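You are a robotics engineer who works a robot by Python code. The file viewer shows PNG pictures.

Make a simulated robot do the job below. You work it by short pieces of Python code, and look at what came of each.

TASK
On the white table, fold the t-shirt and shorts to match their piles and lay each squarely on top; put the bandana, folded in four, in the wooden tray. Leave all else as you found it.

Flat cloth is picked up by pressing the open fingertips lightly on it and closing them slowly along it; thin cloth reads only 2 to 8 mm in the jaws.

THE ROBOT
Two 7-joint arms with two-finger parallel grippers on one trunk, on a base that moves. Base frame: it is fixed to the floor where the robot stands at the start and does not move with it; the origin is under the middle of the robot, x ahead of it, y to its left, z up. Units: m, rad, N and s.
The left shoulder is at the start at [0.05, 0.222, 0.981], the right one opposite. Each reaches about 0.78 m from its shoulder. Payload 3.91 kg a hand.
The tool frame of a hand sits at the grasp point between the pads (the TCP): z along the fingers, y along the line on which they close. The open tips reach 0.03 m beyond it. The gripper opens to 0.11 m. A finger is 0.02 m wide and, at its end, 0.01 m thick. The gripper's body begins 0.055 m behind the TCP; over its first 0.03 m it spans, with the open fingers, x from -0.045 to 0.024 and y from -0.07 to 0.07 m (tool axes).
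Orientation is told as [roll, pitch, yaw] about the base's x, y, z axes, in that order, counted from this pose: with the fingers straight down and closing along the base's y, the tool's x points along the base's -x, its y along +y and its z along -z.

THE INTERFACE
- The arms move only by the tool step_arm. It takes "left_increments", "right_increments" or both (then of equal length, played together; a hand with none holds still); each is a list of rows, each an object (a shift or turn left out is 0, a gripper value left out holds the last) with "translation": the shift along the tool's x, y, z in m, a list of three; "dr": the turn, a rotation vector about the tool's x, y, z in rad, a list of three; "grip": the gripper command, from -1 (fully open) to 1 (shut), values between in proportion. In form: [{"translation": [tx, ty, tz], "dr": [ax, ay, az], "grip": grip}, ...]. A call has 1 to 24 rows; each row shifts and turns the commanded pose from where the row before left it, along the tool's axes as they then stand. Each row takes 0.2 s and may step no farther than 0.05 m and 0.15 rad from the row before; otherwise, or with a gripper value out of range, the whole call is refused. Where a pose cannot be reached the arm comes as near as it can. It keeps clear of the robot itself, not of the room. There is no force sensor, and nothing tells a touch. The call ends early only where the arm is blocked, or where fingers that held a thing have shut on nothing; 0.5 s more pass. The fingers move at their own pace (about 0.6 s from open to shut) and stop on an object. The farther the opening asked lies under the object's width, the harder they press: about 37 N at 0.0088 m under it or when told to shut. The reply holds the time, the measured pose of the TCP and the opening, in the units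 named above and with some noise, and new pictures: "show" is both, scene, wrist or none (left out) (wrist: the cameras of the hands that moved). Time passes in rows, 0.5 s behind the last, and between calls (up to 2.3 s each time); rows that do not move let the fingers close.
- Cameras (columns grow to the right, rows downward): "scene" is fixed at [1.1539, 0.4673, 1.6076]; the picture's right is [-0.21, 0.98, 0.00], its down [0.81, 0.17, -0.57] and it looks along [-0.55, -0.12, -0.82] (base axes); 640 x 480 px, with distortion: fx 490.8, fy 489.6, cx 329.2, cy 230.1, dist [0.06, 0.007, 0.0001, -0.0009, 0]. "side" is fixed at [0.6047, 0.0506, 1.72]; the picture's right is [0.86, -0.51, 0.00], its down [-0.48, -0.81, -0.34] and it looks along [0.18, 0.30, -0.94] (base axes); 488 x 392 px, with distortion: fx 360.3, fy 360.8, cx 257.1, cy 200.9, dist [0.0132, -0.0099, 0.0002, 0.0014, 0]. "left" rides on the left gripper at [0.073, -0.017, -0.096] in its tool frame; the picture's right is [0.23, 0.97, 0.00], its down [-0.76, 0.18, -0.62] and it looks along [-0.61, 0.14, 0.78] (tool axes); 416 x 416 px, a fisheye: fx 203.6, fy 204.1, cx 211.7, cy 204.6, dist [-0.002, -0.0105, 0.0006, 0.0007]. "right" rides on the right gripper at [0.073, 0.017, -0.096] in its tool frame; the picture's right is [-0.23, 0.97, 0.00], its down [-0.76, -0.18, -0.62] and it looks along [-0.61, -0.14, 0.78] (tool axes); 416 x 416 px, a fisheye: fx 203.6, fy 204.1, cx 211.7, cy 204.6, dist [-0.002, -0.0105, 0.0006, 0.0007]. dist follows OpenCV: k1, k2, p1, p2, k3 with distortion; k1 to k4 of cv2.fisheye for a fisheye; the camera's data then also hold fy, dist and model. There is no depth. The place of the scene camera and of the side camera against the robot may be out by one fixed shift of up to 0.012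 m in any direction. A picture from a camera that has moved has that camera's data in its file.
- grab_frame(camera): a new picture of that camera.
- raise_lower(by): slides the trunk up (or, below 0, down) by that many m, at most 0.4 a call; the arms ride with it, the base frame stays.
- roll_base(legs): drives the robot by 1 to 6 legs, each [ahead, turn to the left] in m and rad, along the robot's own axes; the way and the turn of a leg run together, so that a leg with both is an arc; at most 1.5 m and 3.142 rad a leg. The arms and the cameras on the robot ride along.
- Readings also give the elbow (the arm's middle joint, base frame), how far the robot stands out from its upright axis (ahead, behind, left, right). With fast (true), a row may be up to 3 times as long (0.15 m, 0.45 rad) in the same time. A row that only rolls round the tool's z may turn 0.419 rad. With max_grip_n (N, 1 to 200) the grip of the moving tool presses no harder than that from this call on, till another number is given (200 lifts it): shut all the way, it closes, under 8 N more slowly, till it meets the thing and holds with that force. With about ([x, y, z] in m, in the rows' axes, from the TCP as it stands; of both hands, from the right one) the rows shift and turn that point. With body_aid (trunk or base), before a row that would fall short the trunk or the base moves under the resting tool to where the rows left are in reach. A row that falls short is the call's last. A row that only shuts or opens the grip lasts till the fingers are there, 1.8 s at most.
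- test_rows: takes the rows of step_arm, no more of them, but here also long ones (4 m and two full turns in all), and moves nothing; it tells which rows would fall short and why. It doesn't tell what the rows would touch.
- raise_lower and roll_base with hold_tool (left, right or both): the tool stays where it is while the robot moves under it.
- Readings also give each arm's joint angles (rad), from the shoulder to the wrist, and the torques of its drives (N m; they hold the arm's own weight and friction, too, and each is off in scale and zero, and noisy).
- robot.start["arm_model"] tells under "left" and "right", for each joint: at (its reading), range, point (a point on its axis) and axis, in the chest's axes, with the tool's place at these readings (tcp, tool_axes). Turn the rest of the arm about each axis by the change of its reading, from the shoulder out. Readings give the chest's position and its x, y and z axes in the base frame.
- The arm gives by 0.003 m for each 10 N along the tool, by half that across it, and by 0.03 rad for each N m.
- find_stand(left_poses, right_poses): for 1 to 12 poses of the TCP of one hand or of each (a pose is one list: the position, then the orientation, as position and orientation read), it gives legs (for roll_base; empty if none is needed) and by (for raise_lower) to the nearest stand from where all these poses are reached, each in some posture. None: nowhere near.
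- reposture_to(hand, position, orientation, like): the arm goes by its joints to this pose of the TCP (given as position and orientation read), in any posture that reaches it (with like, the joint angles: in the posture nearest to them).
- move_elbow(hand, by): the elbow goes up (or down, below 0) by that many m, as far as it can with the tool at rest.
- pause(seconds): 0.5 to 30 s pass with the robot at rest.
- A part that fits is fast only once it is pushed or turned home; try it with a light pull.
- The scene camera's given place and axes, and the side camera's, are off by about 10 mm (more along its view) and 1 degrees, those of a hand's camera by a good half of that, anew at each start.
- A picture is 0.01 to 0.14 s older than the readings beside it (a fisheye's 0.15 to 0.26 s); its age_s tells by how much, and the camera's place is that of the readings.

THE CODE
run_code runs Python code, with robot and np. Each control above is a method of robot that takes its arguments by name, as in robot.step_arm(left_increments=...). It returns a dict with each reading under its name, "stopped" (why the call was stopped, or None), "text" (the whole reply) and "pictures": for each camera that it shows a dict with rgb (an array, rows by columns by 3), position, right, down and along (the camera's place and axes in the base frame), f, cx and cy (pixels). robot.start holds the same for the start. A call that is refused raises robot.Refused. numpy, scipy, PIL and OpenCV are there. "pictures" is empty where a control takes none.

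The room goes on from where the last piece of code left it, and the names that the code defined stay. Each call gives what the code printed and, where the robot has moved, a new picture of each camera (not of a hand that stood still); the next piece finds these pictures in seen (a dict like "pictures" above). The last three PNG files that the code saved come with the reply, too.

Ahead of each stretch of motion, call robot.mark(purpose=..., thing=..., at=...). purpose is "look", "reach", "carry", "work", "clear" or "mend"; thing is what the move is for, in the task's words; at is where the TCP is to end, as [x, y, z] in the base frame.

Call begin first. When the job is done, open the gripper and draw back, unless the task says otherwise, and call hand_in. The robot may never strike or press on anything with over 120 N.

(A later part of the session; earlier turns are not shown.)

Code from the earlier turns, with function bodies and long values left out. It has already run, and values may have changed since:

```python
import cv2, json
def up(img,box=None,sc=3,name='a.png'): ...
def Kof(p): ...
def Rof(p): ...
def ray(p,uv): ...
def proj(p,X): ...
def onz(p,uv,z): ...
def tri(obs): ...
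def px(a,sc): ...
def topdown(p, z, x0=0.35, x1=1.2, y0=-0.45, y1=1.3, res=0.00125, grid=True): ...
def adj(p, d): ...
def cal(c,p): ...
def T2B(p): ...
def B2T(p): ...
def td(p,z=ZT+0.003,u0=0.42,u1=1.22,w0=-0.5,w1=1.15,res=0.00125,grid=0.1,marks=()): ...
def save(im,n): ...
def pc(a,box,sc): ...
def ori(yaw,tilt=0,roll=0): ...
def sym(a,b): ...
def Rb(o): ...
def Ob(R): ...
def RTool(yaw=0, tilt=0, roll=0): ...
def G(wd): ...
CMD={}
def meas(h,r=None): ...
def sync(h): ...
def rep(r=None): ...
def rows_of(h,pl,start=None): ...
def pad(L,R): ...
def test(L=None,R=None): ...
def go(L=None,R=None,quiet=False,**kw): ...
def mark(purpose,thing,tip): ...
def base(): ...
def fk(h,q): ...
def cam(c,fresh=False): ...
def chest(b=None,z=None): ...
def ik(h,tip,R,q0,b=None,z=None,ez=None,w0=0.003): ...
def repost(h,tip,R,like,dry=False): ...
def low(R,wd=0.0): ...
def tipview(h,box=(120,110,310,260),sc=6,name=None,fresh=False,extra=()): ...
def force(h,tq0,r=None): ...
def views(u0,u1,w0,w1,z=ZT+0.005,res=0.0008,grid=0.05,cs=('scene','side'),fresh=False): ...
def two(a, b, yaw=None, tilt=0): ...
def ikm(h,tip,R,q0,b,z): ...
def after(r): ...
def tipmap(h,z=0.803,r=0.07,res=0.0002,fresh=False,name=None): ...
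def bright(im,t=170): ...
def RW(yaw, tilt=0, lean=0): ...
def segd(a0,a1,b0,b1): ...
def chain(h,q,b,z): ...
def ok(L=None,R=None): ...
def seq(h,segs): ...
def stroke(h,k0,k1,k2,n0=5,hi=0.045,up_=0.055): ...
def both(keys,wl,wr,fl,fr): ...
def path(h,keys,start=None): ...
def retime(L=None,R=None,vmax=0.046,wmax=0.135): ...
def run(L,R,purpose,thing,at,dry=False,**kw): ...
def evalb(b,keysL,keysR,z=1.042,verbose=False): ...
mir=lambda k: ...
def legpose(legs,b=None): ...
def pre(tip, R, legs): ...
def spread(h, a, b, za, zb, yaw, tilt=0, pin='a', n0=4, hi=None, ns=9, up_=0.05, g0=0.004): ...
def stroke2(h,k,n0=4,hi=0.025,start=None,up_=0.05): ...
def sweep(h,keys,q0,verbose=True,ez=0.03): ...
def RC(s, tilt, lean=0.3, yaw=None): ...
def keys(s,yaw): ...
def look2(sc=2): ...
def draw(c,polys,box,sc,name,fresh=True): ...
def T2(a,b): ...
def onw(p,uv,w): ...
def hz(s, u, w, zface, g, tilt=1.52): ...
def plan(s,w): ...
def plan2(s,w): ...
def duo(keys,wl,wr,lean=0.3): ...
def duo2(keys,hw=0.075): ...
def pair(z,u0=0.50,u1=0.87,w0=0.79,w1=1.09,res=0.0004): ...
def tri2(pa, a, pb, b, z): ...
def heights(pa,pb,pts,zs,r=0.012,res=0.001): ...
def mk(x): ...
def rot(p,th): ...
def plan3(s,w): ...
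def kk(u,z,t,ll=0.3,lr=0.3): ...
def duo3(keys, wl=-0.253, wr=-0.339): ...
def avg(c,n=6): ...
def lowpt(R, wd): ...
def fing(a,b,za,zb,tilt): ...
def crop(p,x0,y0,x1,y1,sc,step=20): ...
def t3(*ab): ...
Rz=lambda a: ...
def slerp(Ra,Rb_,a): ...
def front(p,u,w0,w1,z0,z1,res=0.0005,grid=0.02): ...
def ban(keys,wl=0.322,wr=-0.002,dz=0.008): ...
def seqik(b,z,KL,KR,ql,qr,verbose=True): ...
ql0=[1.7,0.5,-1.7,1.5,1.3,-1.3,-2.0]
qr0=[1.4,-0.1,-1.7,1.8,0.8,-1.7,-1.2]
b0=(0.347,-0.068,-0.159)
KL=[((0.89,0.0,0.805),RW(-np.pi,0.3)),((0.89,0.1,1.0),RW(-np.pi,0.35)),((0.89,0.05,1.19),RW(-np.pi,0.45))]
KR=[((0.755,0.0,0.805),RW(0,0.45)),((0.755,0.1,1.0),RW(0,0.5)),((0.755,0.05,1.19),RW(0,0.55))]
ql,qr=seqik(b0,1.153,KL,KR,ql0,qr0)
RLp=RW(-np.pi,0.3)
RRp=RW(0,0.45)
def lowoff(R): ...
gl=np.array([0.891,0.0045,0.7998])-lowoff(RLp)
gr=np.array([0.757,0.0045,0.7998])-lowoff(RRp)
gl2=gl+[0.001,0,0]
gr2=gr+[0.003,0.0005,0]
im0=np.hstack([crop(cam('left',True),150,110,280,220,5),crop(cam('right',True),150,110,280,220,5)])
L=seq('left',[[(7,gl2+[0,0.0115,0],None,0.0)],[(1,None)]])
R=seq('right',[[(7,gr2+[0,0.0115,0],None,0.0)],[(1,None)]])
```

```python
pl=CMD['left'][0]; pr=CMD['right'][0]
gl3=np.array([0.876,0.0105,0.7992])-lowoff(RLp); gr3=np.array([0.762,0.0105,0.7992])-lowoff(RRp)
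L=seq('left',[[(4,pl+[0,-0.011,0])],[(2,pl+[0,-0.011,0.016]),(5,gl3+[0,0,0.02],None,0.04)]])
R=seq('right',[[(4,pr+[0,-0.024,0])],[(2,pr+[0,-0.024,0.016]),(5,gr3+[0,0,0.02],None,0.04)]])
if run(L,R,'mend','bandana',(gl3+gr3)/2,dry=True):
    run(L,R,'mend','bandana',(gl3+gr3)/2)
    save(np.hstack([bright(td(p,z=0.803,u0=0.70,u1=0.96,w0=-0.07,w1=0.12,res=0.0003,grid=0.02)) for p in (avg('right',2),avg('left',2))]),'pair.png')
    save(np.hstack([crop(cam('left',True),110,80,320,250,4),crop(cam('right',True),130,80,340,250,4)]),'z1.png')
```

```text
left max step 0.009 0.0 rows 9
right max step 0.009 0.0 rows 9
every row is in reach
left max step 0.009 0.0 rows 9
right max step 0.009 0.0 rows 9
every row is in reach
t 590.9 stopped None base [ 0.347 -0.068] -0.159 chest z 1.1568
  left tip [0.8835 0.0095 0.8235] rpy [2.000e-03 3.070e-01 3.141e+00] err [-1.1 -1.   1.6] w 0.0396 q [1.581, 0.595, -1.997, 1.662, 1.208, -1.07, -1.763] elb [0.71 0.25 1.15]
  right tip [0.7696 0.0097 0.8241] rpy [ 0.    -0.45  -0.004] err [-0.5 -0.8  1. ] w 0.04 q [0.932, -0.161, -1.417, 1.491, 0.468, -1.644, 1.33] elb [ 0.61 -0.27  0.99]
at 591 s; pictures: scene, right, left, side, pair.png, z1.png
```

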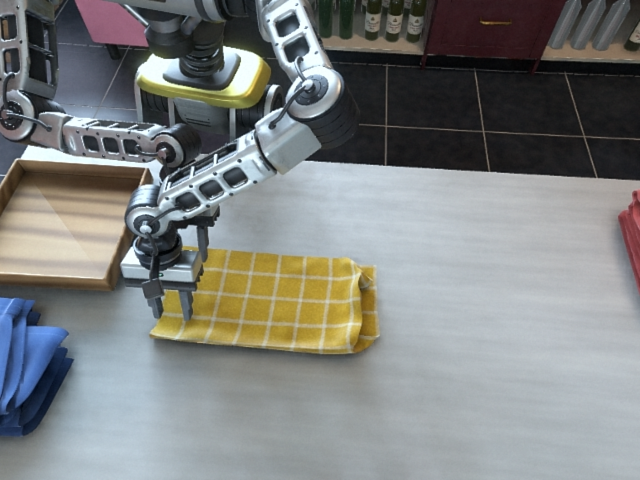

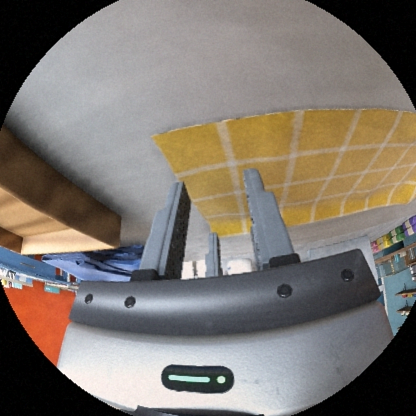

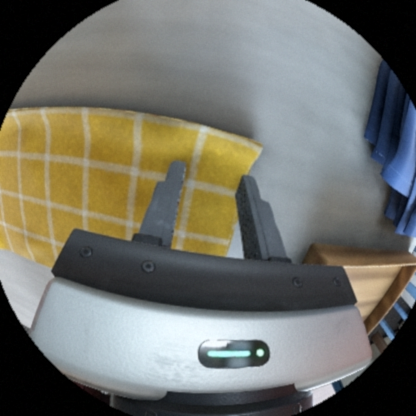

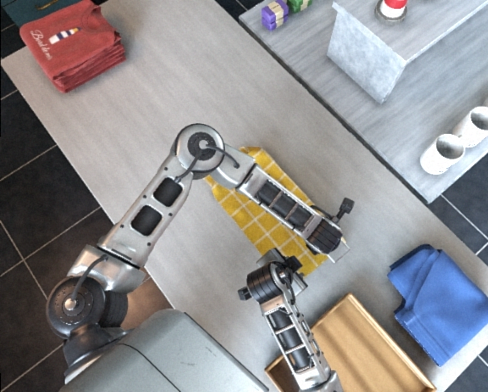

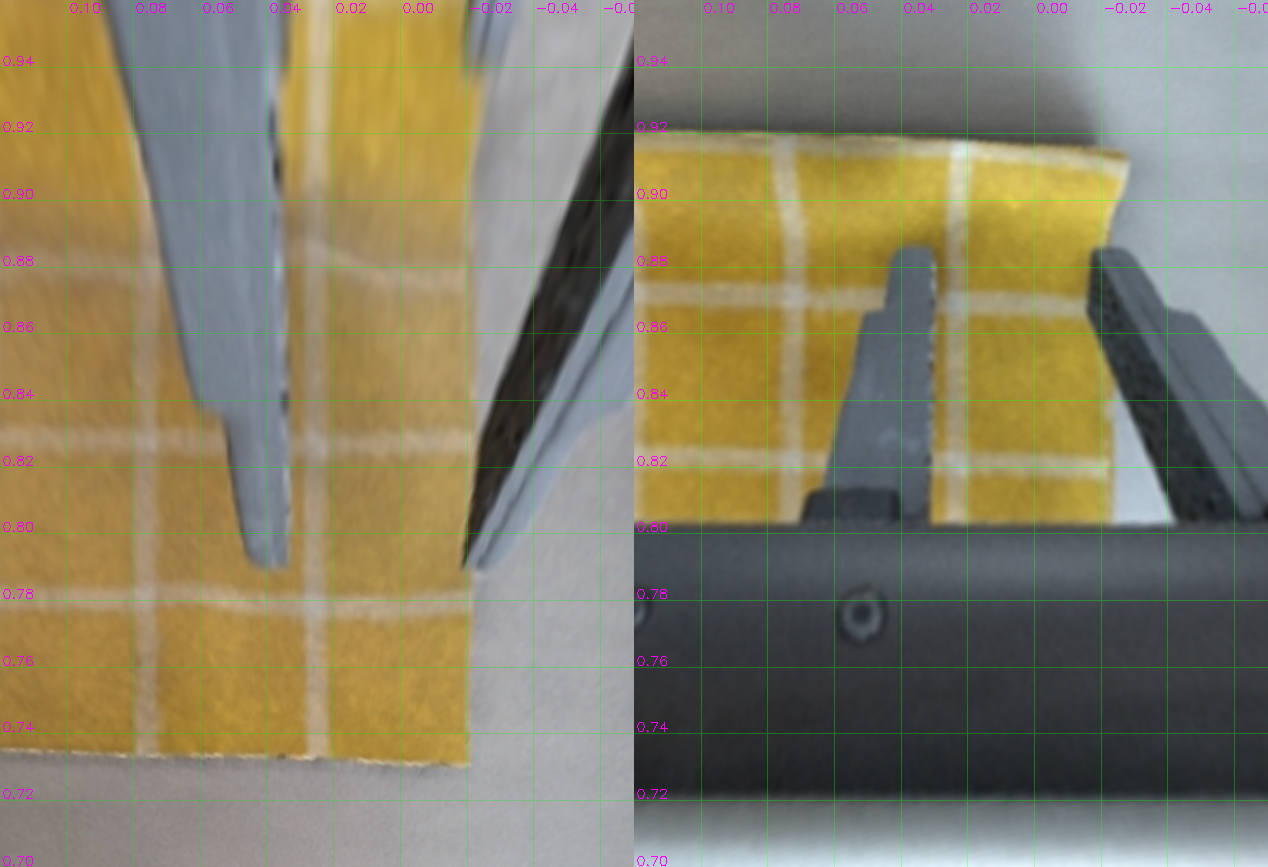

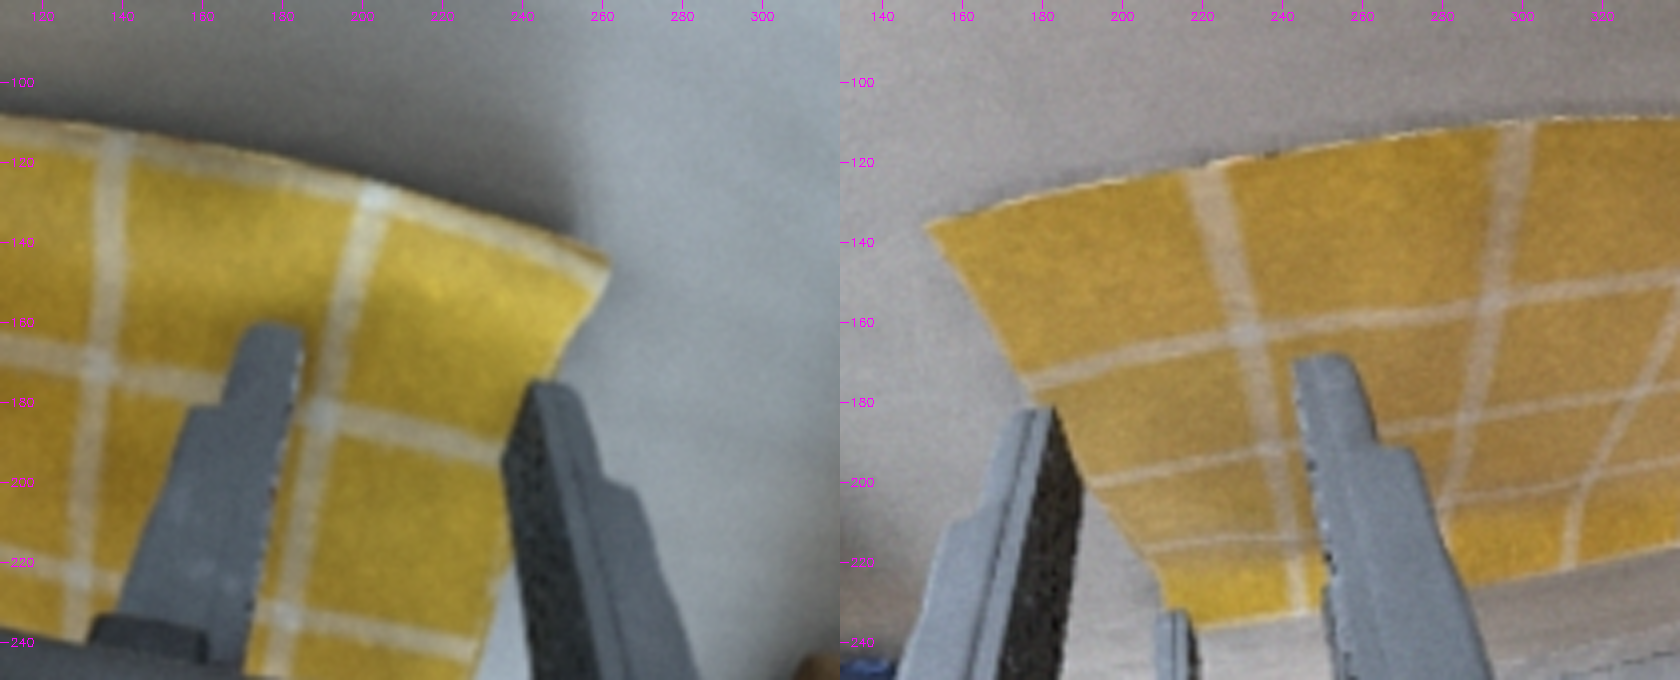

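```python
RRq=RW(0,0.45,-0.008)
print(RRq[:,1])
gl4=gl3+[0,0.001,-0.0005]; gr4=gr3+[0,0.001,-0.0005]
L=seq('left',[[(3,gl4)],[(1,None)],[(4,gl4+[0,0.007,0],None,0.026)]]); R=seq('right',[[(3,gr4,RRq)],[(1,None)],[(4,gr4+[0,0.007,0],None,0.026)]])
run(L,R,'mend','bandana',(gl4+gr4)/2)
save(np.hstack([crop(cam('left',True),130,100,300,240,5),crop(cam('right',True),140,100,310,240,5)]),'z1.png')
```

```text
[ 0.          0.999968   -0.00799991]
left max step 0.007 0.0 rows 8
right max step 0.007 0.003 rows 8
every row is in reach
t 592.8 stopped None base [ 0.347 -0.068] -0.159 chest z 1.1506
  left tip [0.8835 0.0166 0.8044] rpy [0.007 0.305 3.141] err [-1.1 -1.9  3. ] w 0.0259 q [1.576, 0.602, -2.039, 1.653, 1.201, -1.019, -1.759] elb [0.71 0.25 1.14]
  right tip [0.7694 0.0171 0.8063] rpy [-0.011 -0.457  0.001] err [-0.7 -1.4  3.7] w 0.0259 q [0.93, -0.187, -1.456, 1.44, 0.459, -1.611, 1.349] elb [ 0.6  -0.26  0.98]
at 593 s; pictures: scene, right, left, side, z1.png
```

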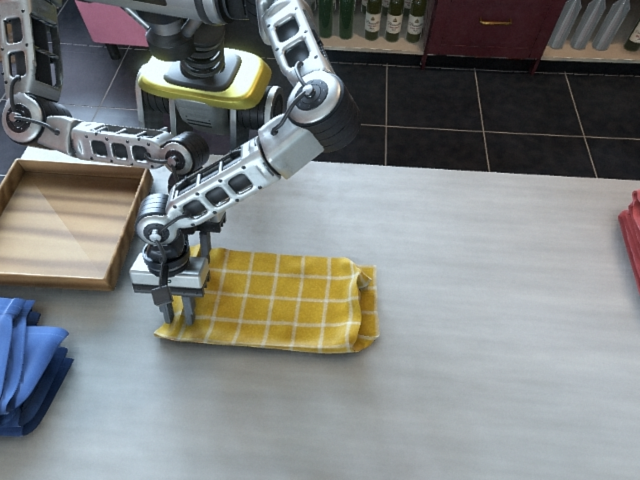

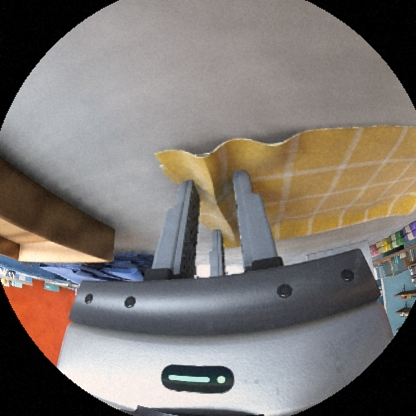

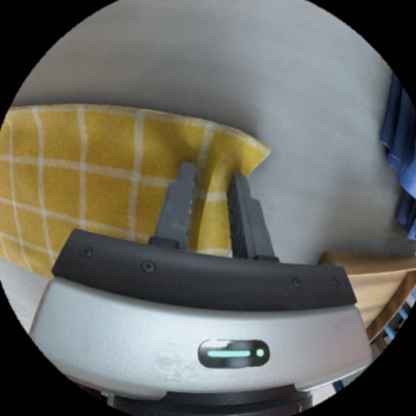

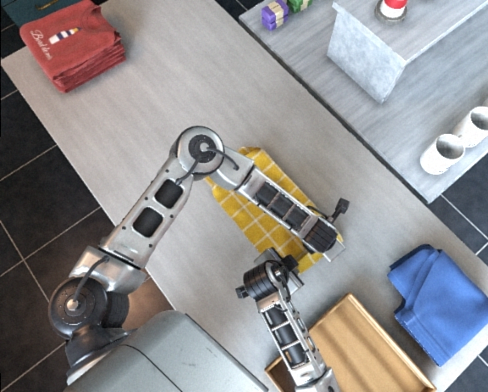

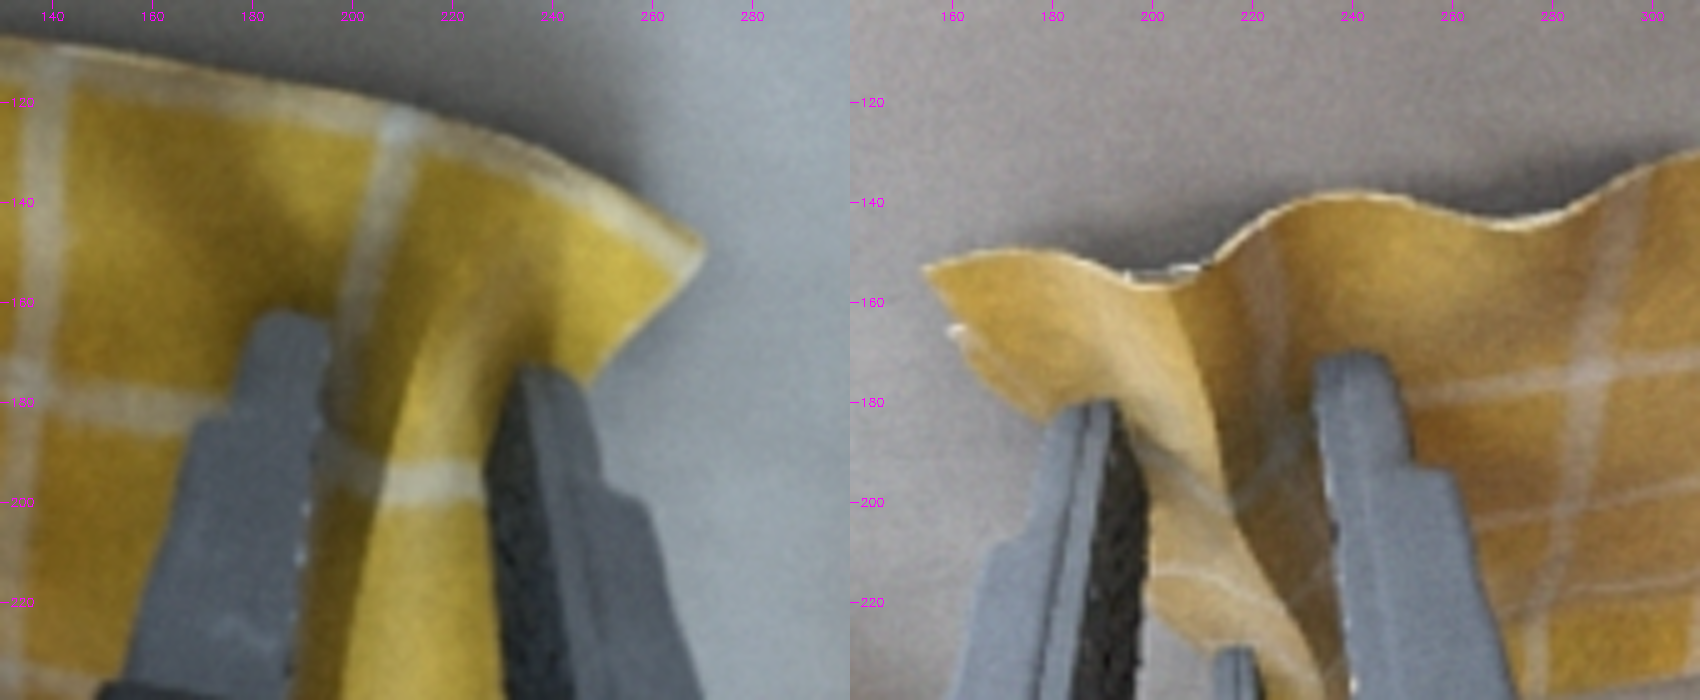

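```python
L=seq('left',[[(6,gl4+[0,0.018,0.0005],None,0.0)],[(2,None)],[(4,gl4+[0,0.026,0.05])]]); R=seq('right',[[(6,gr4+[0,0.018,0.0005],None,0.0)],[(2,None)],[(4,gr4+[0,0.026,0.05],RRp)]])
run(L,R,'reach','bandana',(gl4+gr4)/2)
save(np.hstack([crop(cam('left',True),90,40,320,240,4),crop(cam('right',True),120,40,350,240,4)]),'z1.png')
```

```text
left max step 0.013 0.0 rows 12
right max step 0.013 0.002 rows 12
every row is in reach
t 595.6 stopped None base [ 0.347 -0.068] -0.159 chest z 1.1528
  left tip [0.8833 0.0358 0.8536] rpy [2.000e-03 3.050e-01 3.139e+00] err [-1.3 -1.7  2.2] w 0.0035 q [1.672, 0.693, -2.004, 1.742, 1.269, -1.096, -1.824] elb [0.7  0.28 1.17]
  right tip [0.7686 0.0362 0.853 ] rpy [ 0.    -0.452 -0.002] err [-1.5 -1.3  0.4] w 0.0029 q [0.995, -0.257, -1.396, 1.44, 0.511, -1.696, 1.344] elb [ 0.61 -0.24  1.  ]
at 596 s; pictures: scene, right, left, side, z1.png
```

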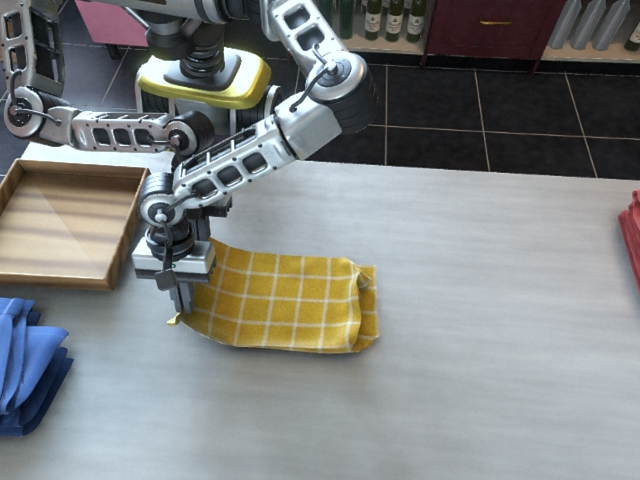

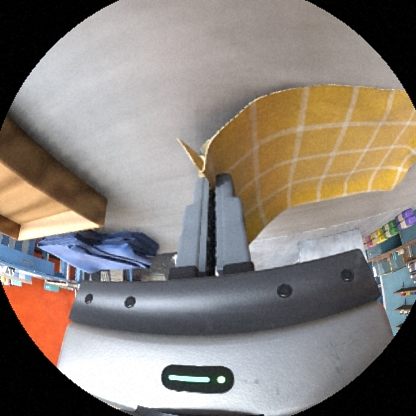

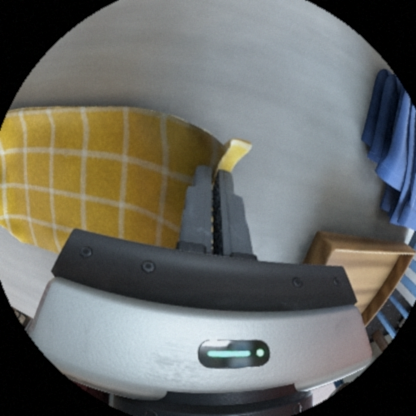

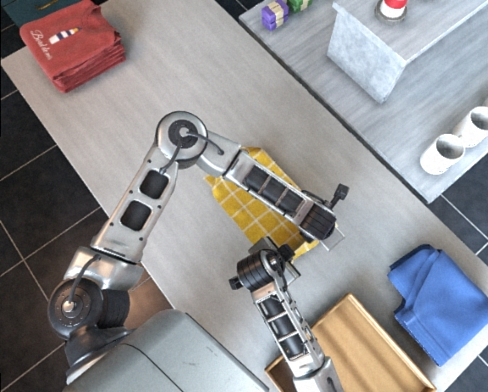

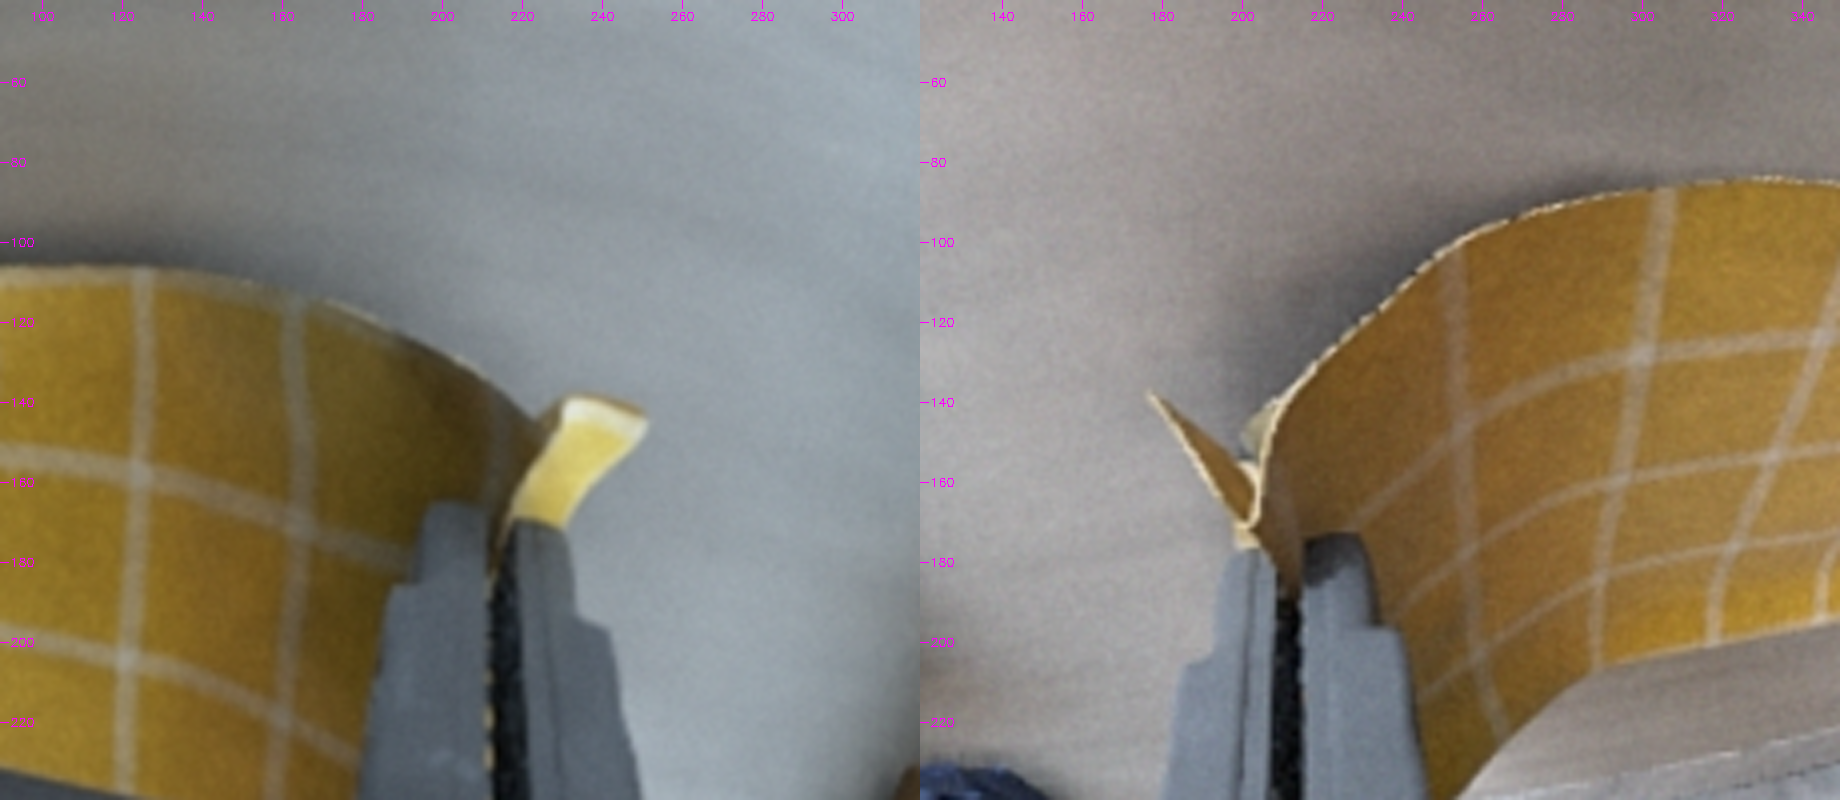

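```python
SP=0.114
def pairkey(c,yaw,tl,tr,ln=0.0):
    # c: middle between the two pinch points; the pair turned by yaw about z
    Q=Rz(yaw); c=np.array(c,float); Rl=Q@RW(-np.pi,tl,ln); Rr=Q@RW(0,tr,ln); d=Q@np.array([SP/2,0,0])
    return (c+d-0.6*lowoff(Rl)+[0,0,0.0],Rl),(c-d-0.6*lowoff(Rr),Rr)
def pairpath(keys):
    ks=[(k[0],)+pairkey(*k[1:]) for k in keys]
    return path('left',[(k[0],)+k[1] for k in ks]),path('right',[(k[0],)+k[2] for k in ks])
print(pairkey((0.8225,0.0375,0.85),0,0.3,0.45)[0][0],pairkey((0.8225,0.0375,0.85),0,0.3,0.45)[1][0],CMD['left'][0],CMD['right'][0])
L,R=pairpath([(6,(0.822,0.04,0.97),0.08,0.35,0.48),(12,(0.818,0.02,1.11),0.25,0.44,0.53),(17,(0.81,-0.01,1.205),0.42,0.5,0.58)])
if run(L,R,'carry','bandana',(0.81,-0.01,1.205),dry=True):
    run(L,R,'carry','bandana',(0.81,-0.01,1.205))
```

```text
[0.88465882 0.0375     0.85159581] [0.77036241 0.0375     0.85234881] [0.88459803 0.0375     0.85135968] [0.77010402 0.0375     0.85261469]
left max step 0.024 0.036 rows 17
right max step 0.025 0.035 rows 17
every row is in reach
left max step 0.024 0.036 rows 17
right max step 0.025 0.035 rows 17
every row is in reach
t 599.6 stopped None base [ 0.347 -0.068] -0.159 chest z 1.1529
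  left tip [0.8631 0.0151 1.2095] rpy [ 0.005  0.499 -2.723] err [-3.2 -0.1  1.9] w 0.0035 q [2.29, 0.49, -1.724, 1.536, 1.688, -1.789, -1.611] elb [0.66 0.23 1.33]
  right tip [ 0.7605 -0.0335  1.2087] rpy [ 0.002 -0.581  0.422] err [-1.6 -2.1  0.8] w 0.0029 q [1.895, 0.049, -1.073, 1.628, 1.426, -1.754, 0.998] elb [ 0.64 -0.34  1.26]
at 600 s; pictures: scene, right, left, side
```

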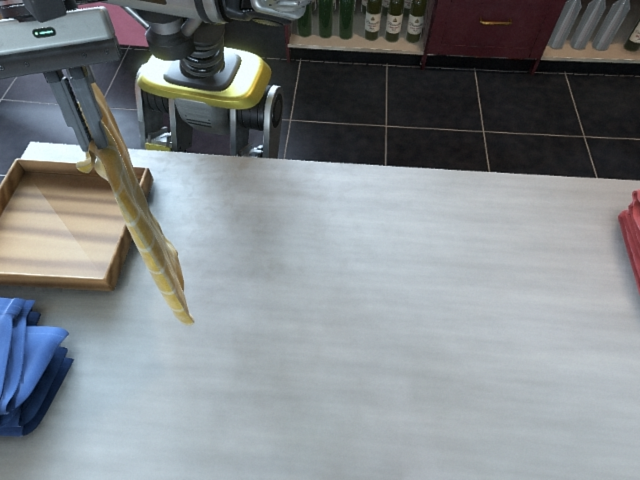

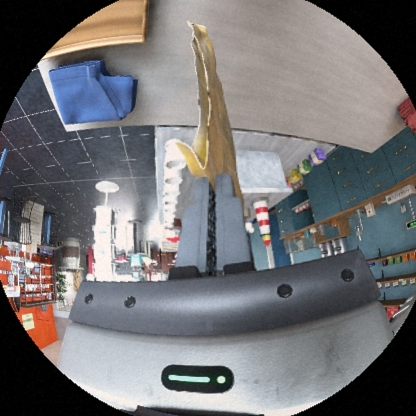

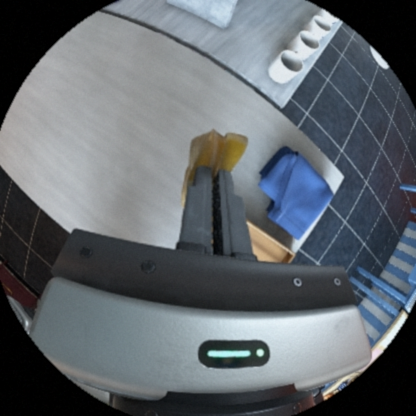

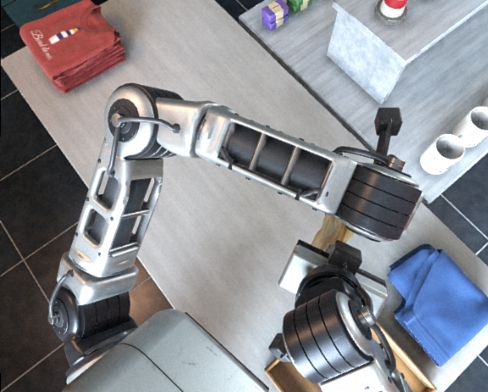

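```python
SC=avg('scene',3);PRr=avg('right',3)
save(np.hstack([crop(SC,110,200,220,335,7,10),crop(PRr,160,10,255,145,7,10)]),'z1.png')
save(front(SC,0.8,-0.1,0.1,0.8,1.25),'z2.png') if False else None
print(B2T(PRr['position']))
```

```text
[ 0.63401823 -0.06965515  1.26742669]
at 601 s; pictures: z1.png
```

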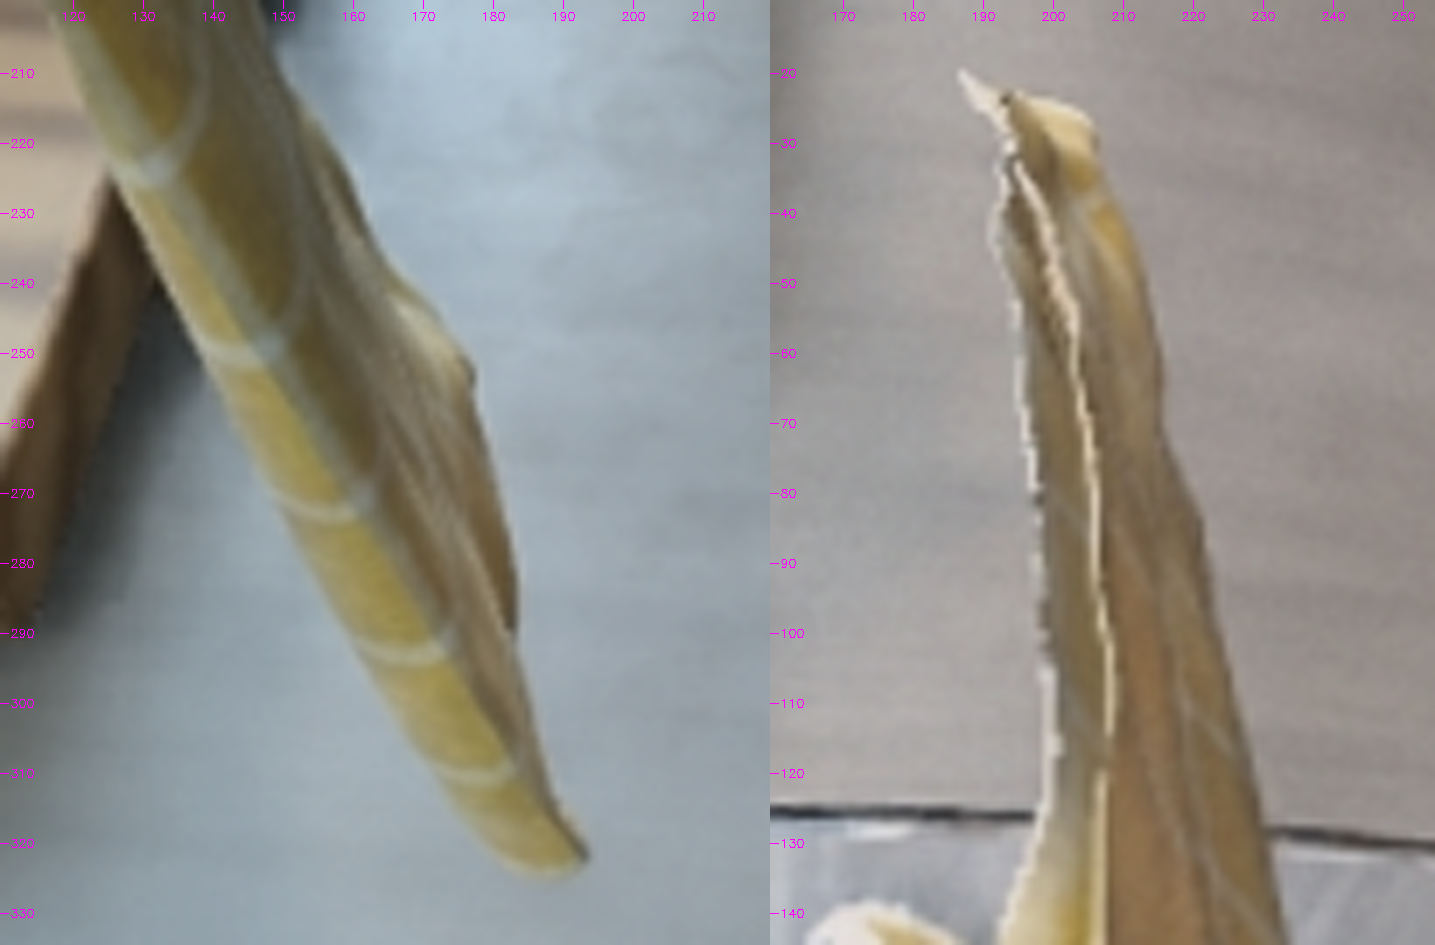

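```python
save(crop(SC,110,0,320,180,6,10),'z1.png')
b,hd=base()
for z in (0.6,0.65,0.7,0.75,0.8,0.85,0.9):
    print(z,proj(SC,T2B(np.r_[b,z]))[0].round(0),[ (Rz(-hd)[:2,:2]@(B2T(onz(SC,np.array(uv,float),z)).ravel()[:2]-b)).round(2).tolist() for uv in((140,80),(250,98),(270,68),(160,52))])
```

```text
0.6 [215. 168.] [[-0.29, -0.35], [-0.29, 0.0], [-0.45, 0.02], [-0.43, -0.35]]
0.65 [212. 155.] [[-0.23, -0.31], [-0.24, 0.03], [-0.38, 0.04], [-0.37, -0.31]]
0.7 [208. 142.] [[-0.18, -0.27], [-0.18, 0.05], [-0.32, 0.07], [-0.31, -0.26]]
0.75 [204. 127.] [[-0.12, -0.22], [-0.13, 0.07], [-0.26, 0.09], [-0.25, -0.22]]
0.8 [200. 111.] [[-0.07, -0.18], [-0.07, 0.1], [-0.2, 0.11], [-0.18, -0.18]]
0.85 [195.  94.] [[-0.01, -0.14], [-0.02, 0.12], [-0.13, 0.14], [-0.12, -0.14]]
0.9 [190.  76.] [[0.04, -0.1], [0.04, 0.15], [-0.07, 0.16], [-0.06, -0.1]]
at 601 s; pictures: z1.png
```

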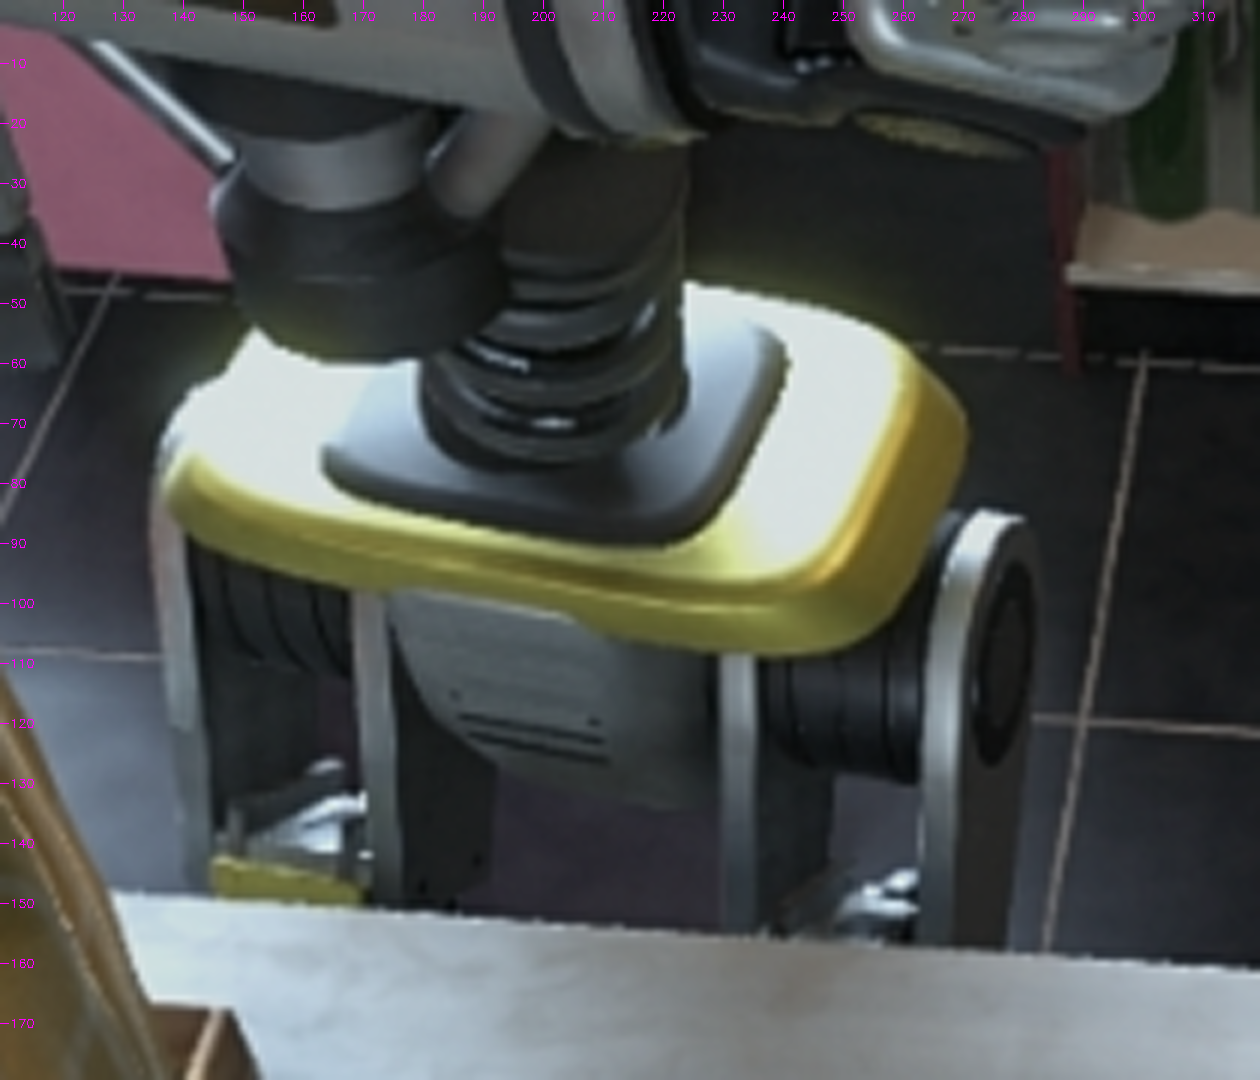

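```python
legs=[[-0.07,-0.45]]; print(legpose(legs))
mark('carry','bandana',(0.724,-0.19,1.205))
r=robot.roll_base(legs=legs); after(r)
```

```text
(array([ 0.28306259, -0.04224077]), -0.6087)
t 602.5 stopped None base [ 0.282 -0.041] -0.609 chest z 1.153
  left tip [ 0.7831 -0.1922  1.2093] rpy [0.005 0.501 3.108] err [0. 0. 0.] w 0.0035 q [2.288, 0.49, -1.723, 1.534, 1.684, -1.787, -1.611] elb [0.69 0.09 1.33]
  right tip [ 0.6693 -0.1905  1.2087] rpy [ 0.002 -0.581 -0.03 ] err [0. 0. 0.] w 0.0029 q [1.895, 0.047, -1.073, 1.627, 1.424, -1.754, 0.998] elb [ 0.43 -0.41  1.26]
at 603 s; pictures: scene, right, left, side
```

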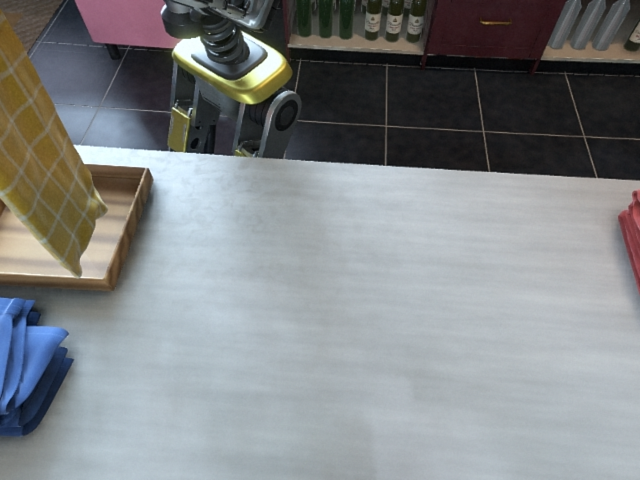

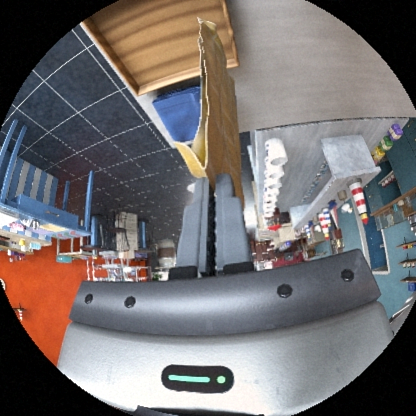

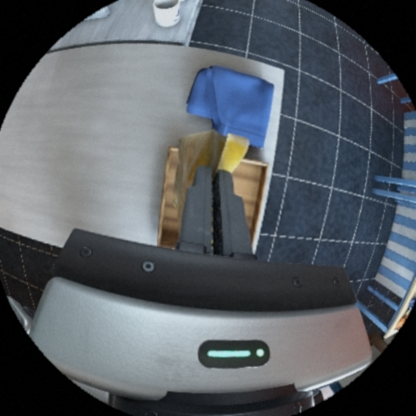

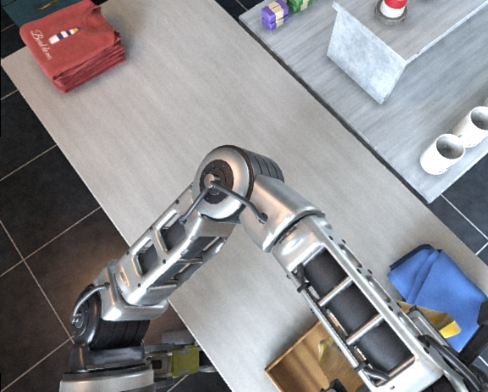

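```python
SC=avg('scene',3);PRr=avg('right',3);PL=avg('left',2)
def sidev(p,w,u0,u1,z0,z1,res=0.0004,grid=0.02):
    zs=np.arange(z1,z0,-res); us=np.arange(u1,u0,-res); ZZ,UU=np.meshgrid(zs,us,indexing='ij')
    X=T2B(np.c_[UU.ravel(),np.full(ZZ.size,w),ZZ.ravel()]); uv=proj(p,X).astype(np.float32).reshape(ZZ.shape+(2,))
    im=bright(cv2.remap(p['rgb'],uv[...,0],uv[...,1],cv2.INTER_CUBIC)).copy()
    for z in np.arange(np.ceil(z0/grid)*grid,z1,grid): cv2.putText(im,'-%.2f'%z,(0,int((z1-z)/res)+4),0,0.4,(255,0,255),1)
    for u in np.arange(np.ceil(u0/grid)*grid,u1,grid): cv2.putText(im,'|%.2f'%u,(int((u1-u)/res)-1,12),0,0.4,(255,0,255),1)
    return im
save(sidev(SC,-0.19,0.58,0.88,0.84,1.15),'z1.png')
save(np.hstack([crop(SC,20,150,130,285,7,10),crop(PRr,165,5,260,140,7,10)]),'z2.png')
save(np.hstack([bright(td(p,z=0.835,u0=0.53,u1=0.87,w0=-0.43,w1=-0.08,res=0.0006,grid=0.02)) for p in (PL,PRr)]),'pair.png')
```

```text
at 605 s; pictures: z1.png, z2.png, pair.png
```

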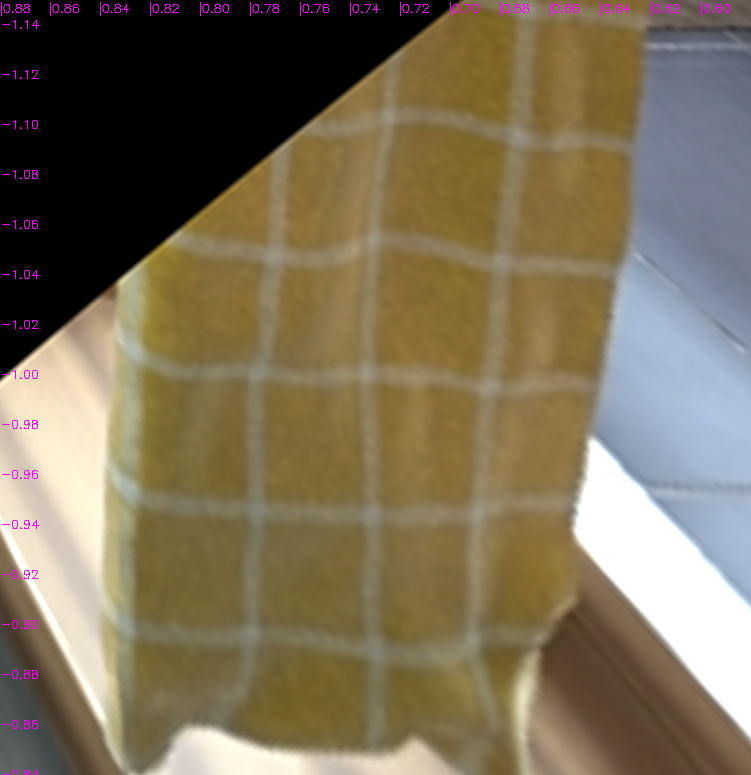

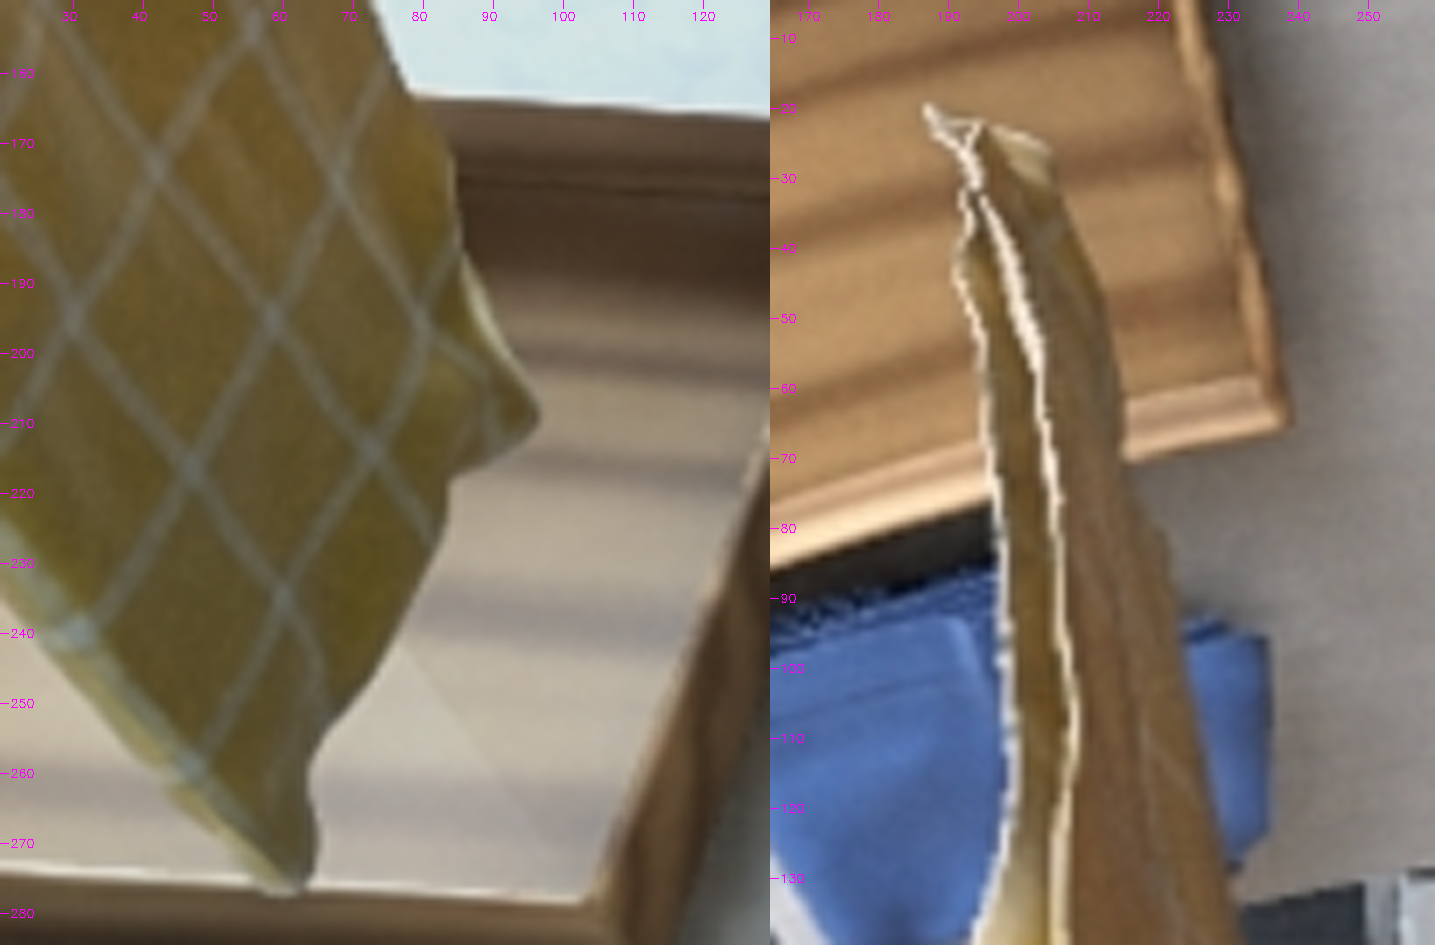

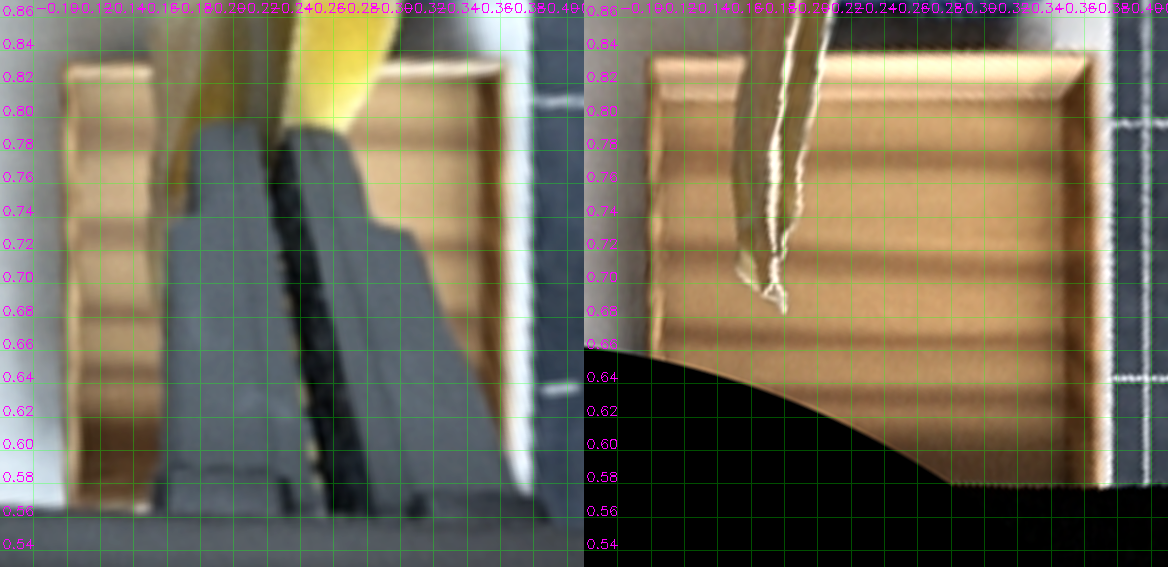

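```python
def pairpath2(keys,dzl=-0.004):
    ks=[(k[0],)+pairkey(*k[1:]) for k in keys]
    return path('left',[(k[0],k[1][0]+[0,0,dzl],k[1][1]) for k in ks]),path('right',[(k[0],)+k[2] for k in ks])
U=0.684
L,R=pairpath2([(7,(U+0.005,-0.315,1.185),0,0.5,0.56),(11,(U,-0.347,1.156),0,0.48,0.54),(14,(U,-0.338,1.132),0,0.46,0.52),(18,(U,-0.297,1.098),0,0.42,0.5),(23,(U,-0.237,1.042),0,0.36,0.47),(27,(U,-0.2,0.995),0,0.33,0.45)])
if run(L,R,'work','bandana',(U,-0.2,0.995),dry=True):
    mark('carry','bandana',(U,-0.347,1.156)); go(L[:11],R[:11])
    PRr=cam('right',True); SC=cam('scene',True)
    save(np.hstack([bright(td(p,z=0.825,u0=0.53,u1=0.87,w0=-0.43,w1=-0.08,res=0.0006,grid=0.02)) for p in (PRr,SC)]),'pair.png')
    Lrest,Rrest=L[11:],R[11:]
```

```text
left max step 0.021 0.012 rows 27
right max step 0.021 0.007 rows 27
every row is in reach
t 607.7 stopped None base [ 0.282 -0.041] -0.609 chest z 1.1525
  left tip [ 0.7462 -0.3472  1.1547] rpy [ 2.000e-03  4.770e-01 -3.137e+00] err [ 0.4 -0.2  0.3] w 0.0035 q [2.108, -0.038, -1.758, 0.988, 1.649, -1.714, -1.581] elb [ 0.64 -0.06  1.3 ]
  right tip [ 0.6309 -0.3475  1.1584] rpy [ 0.002 -0.539 -0.001] err [-0.7 -0.5 -0.4] w 0.0029 q [1.723, 0.529, -1.075, 1.834, 1.499, -1.676, 0.688] elb [ 0.33 -0.51  1.2 ]
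at 608 s; pictures: scene, right, left, side, pair.png
```

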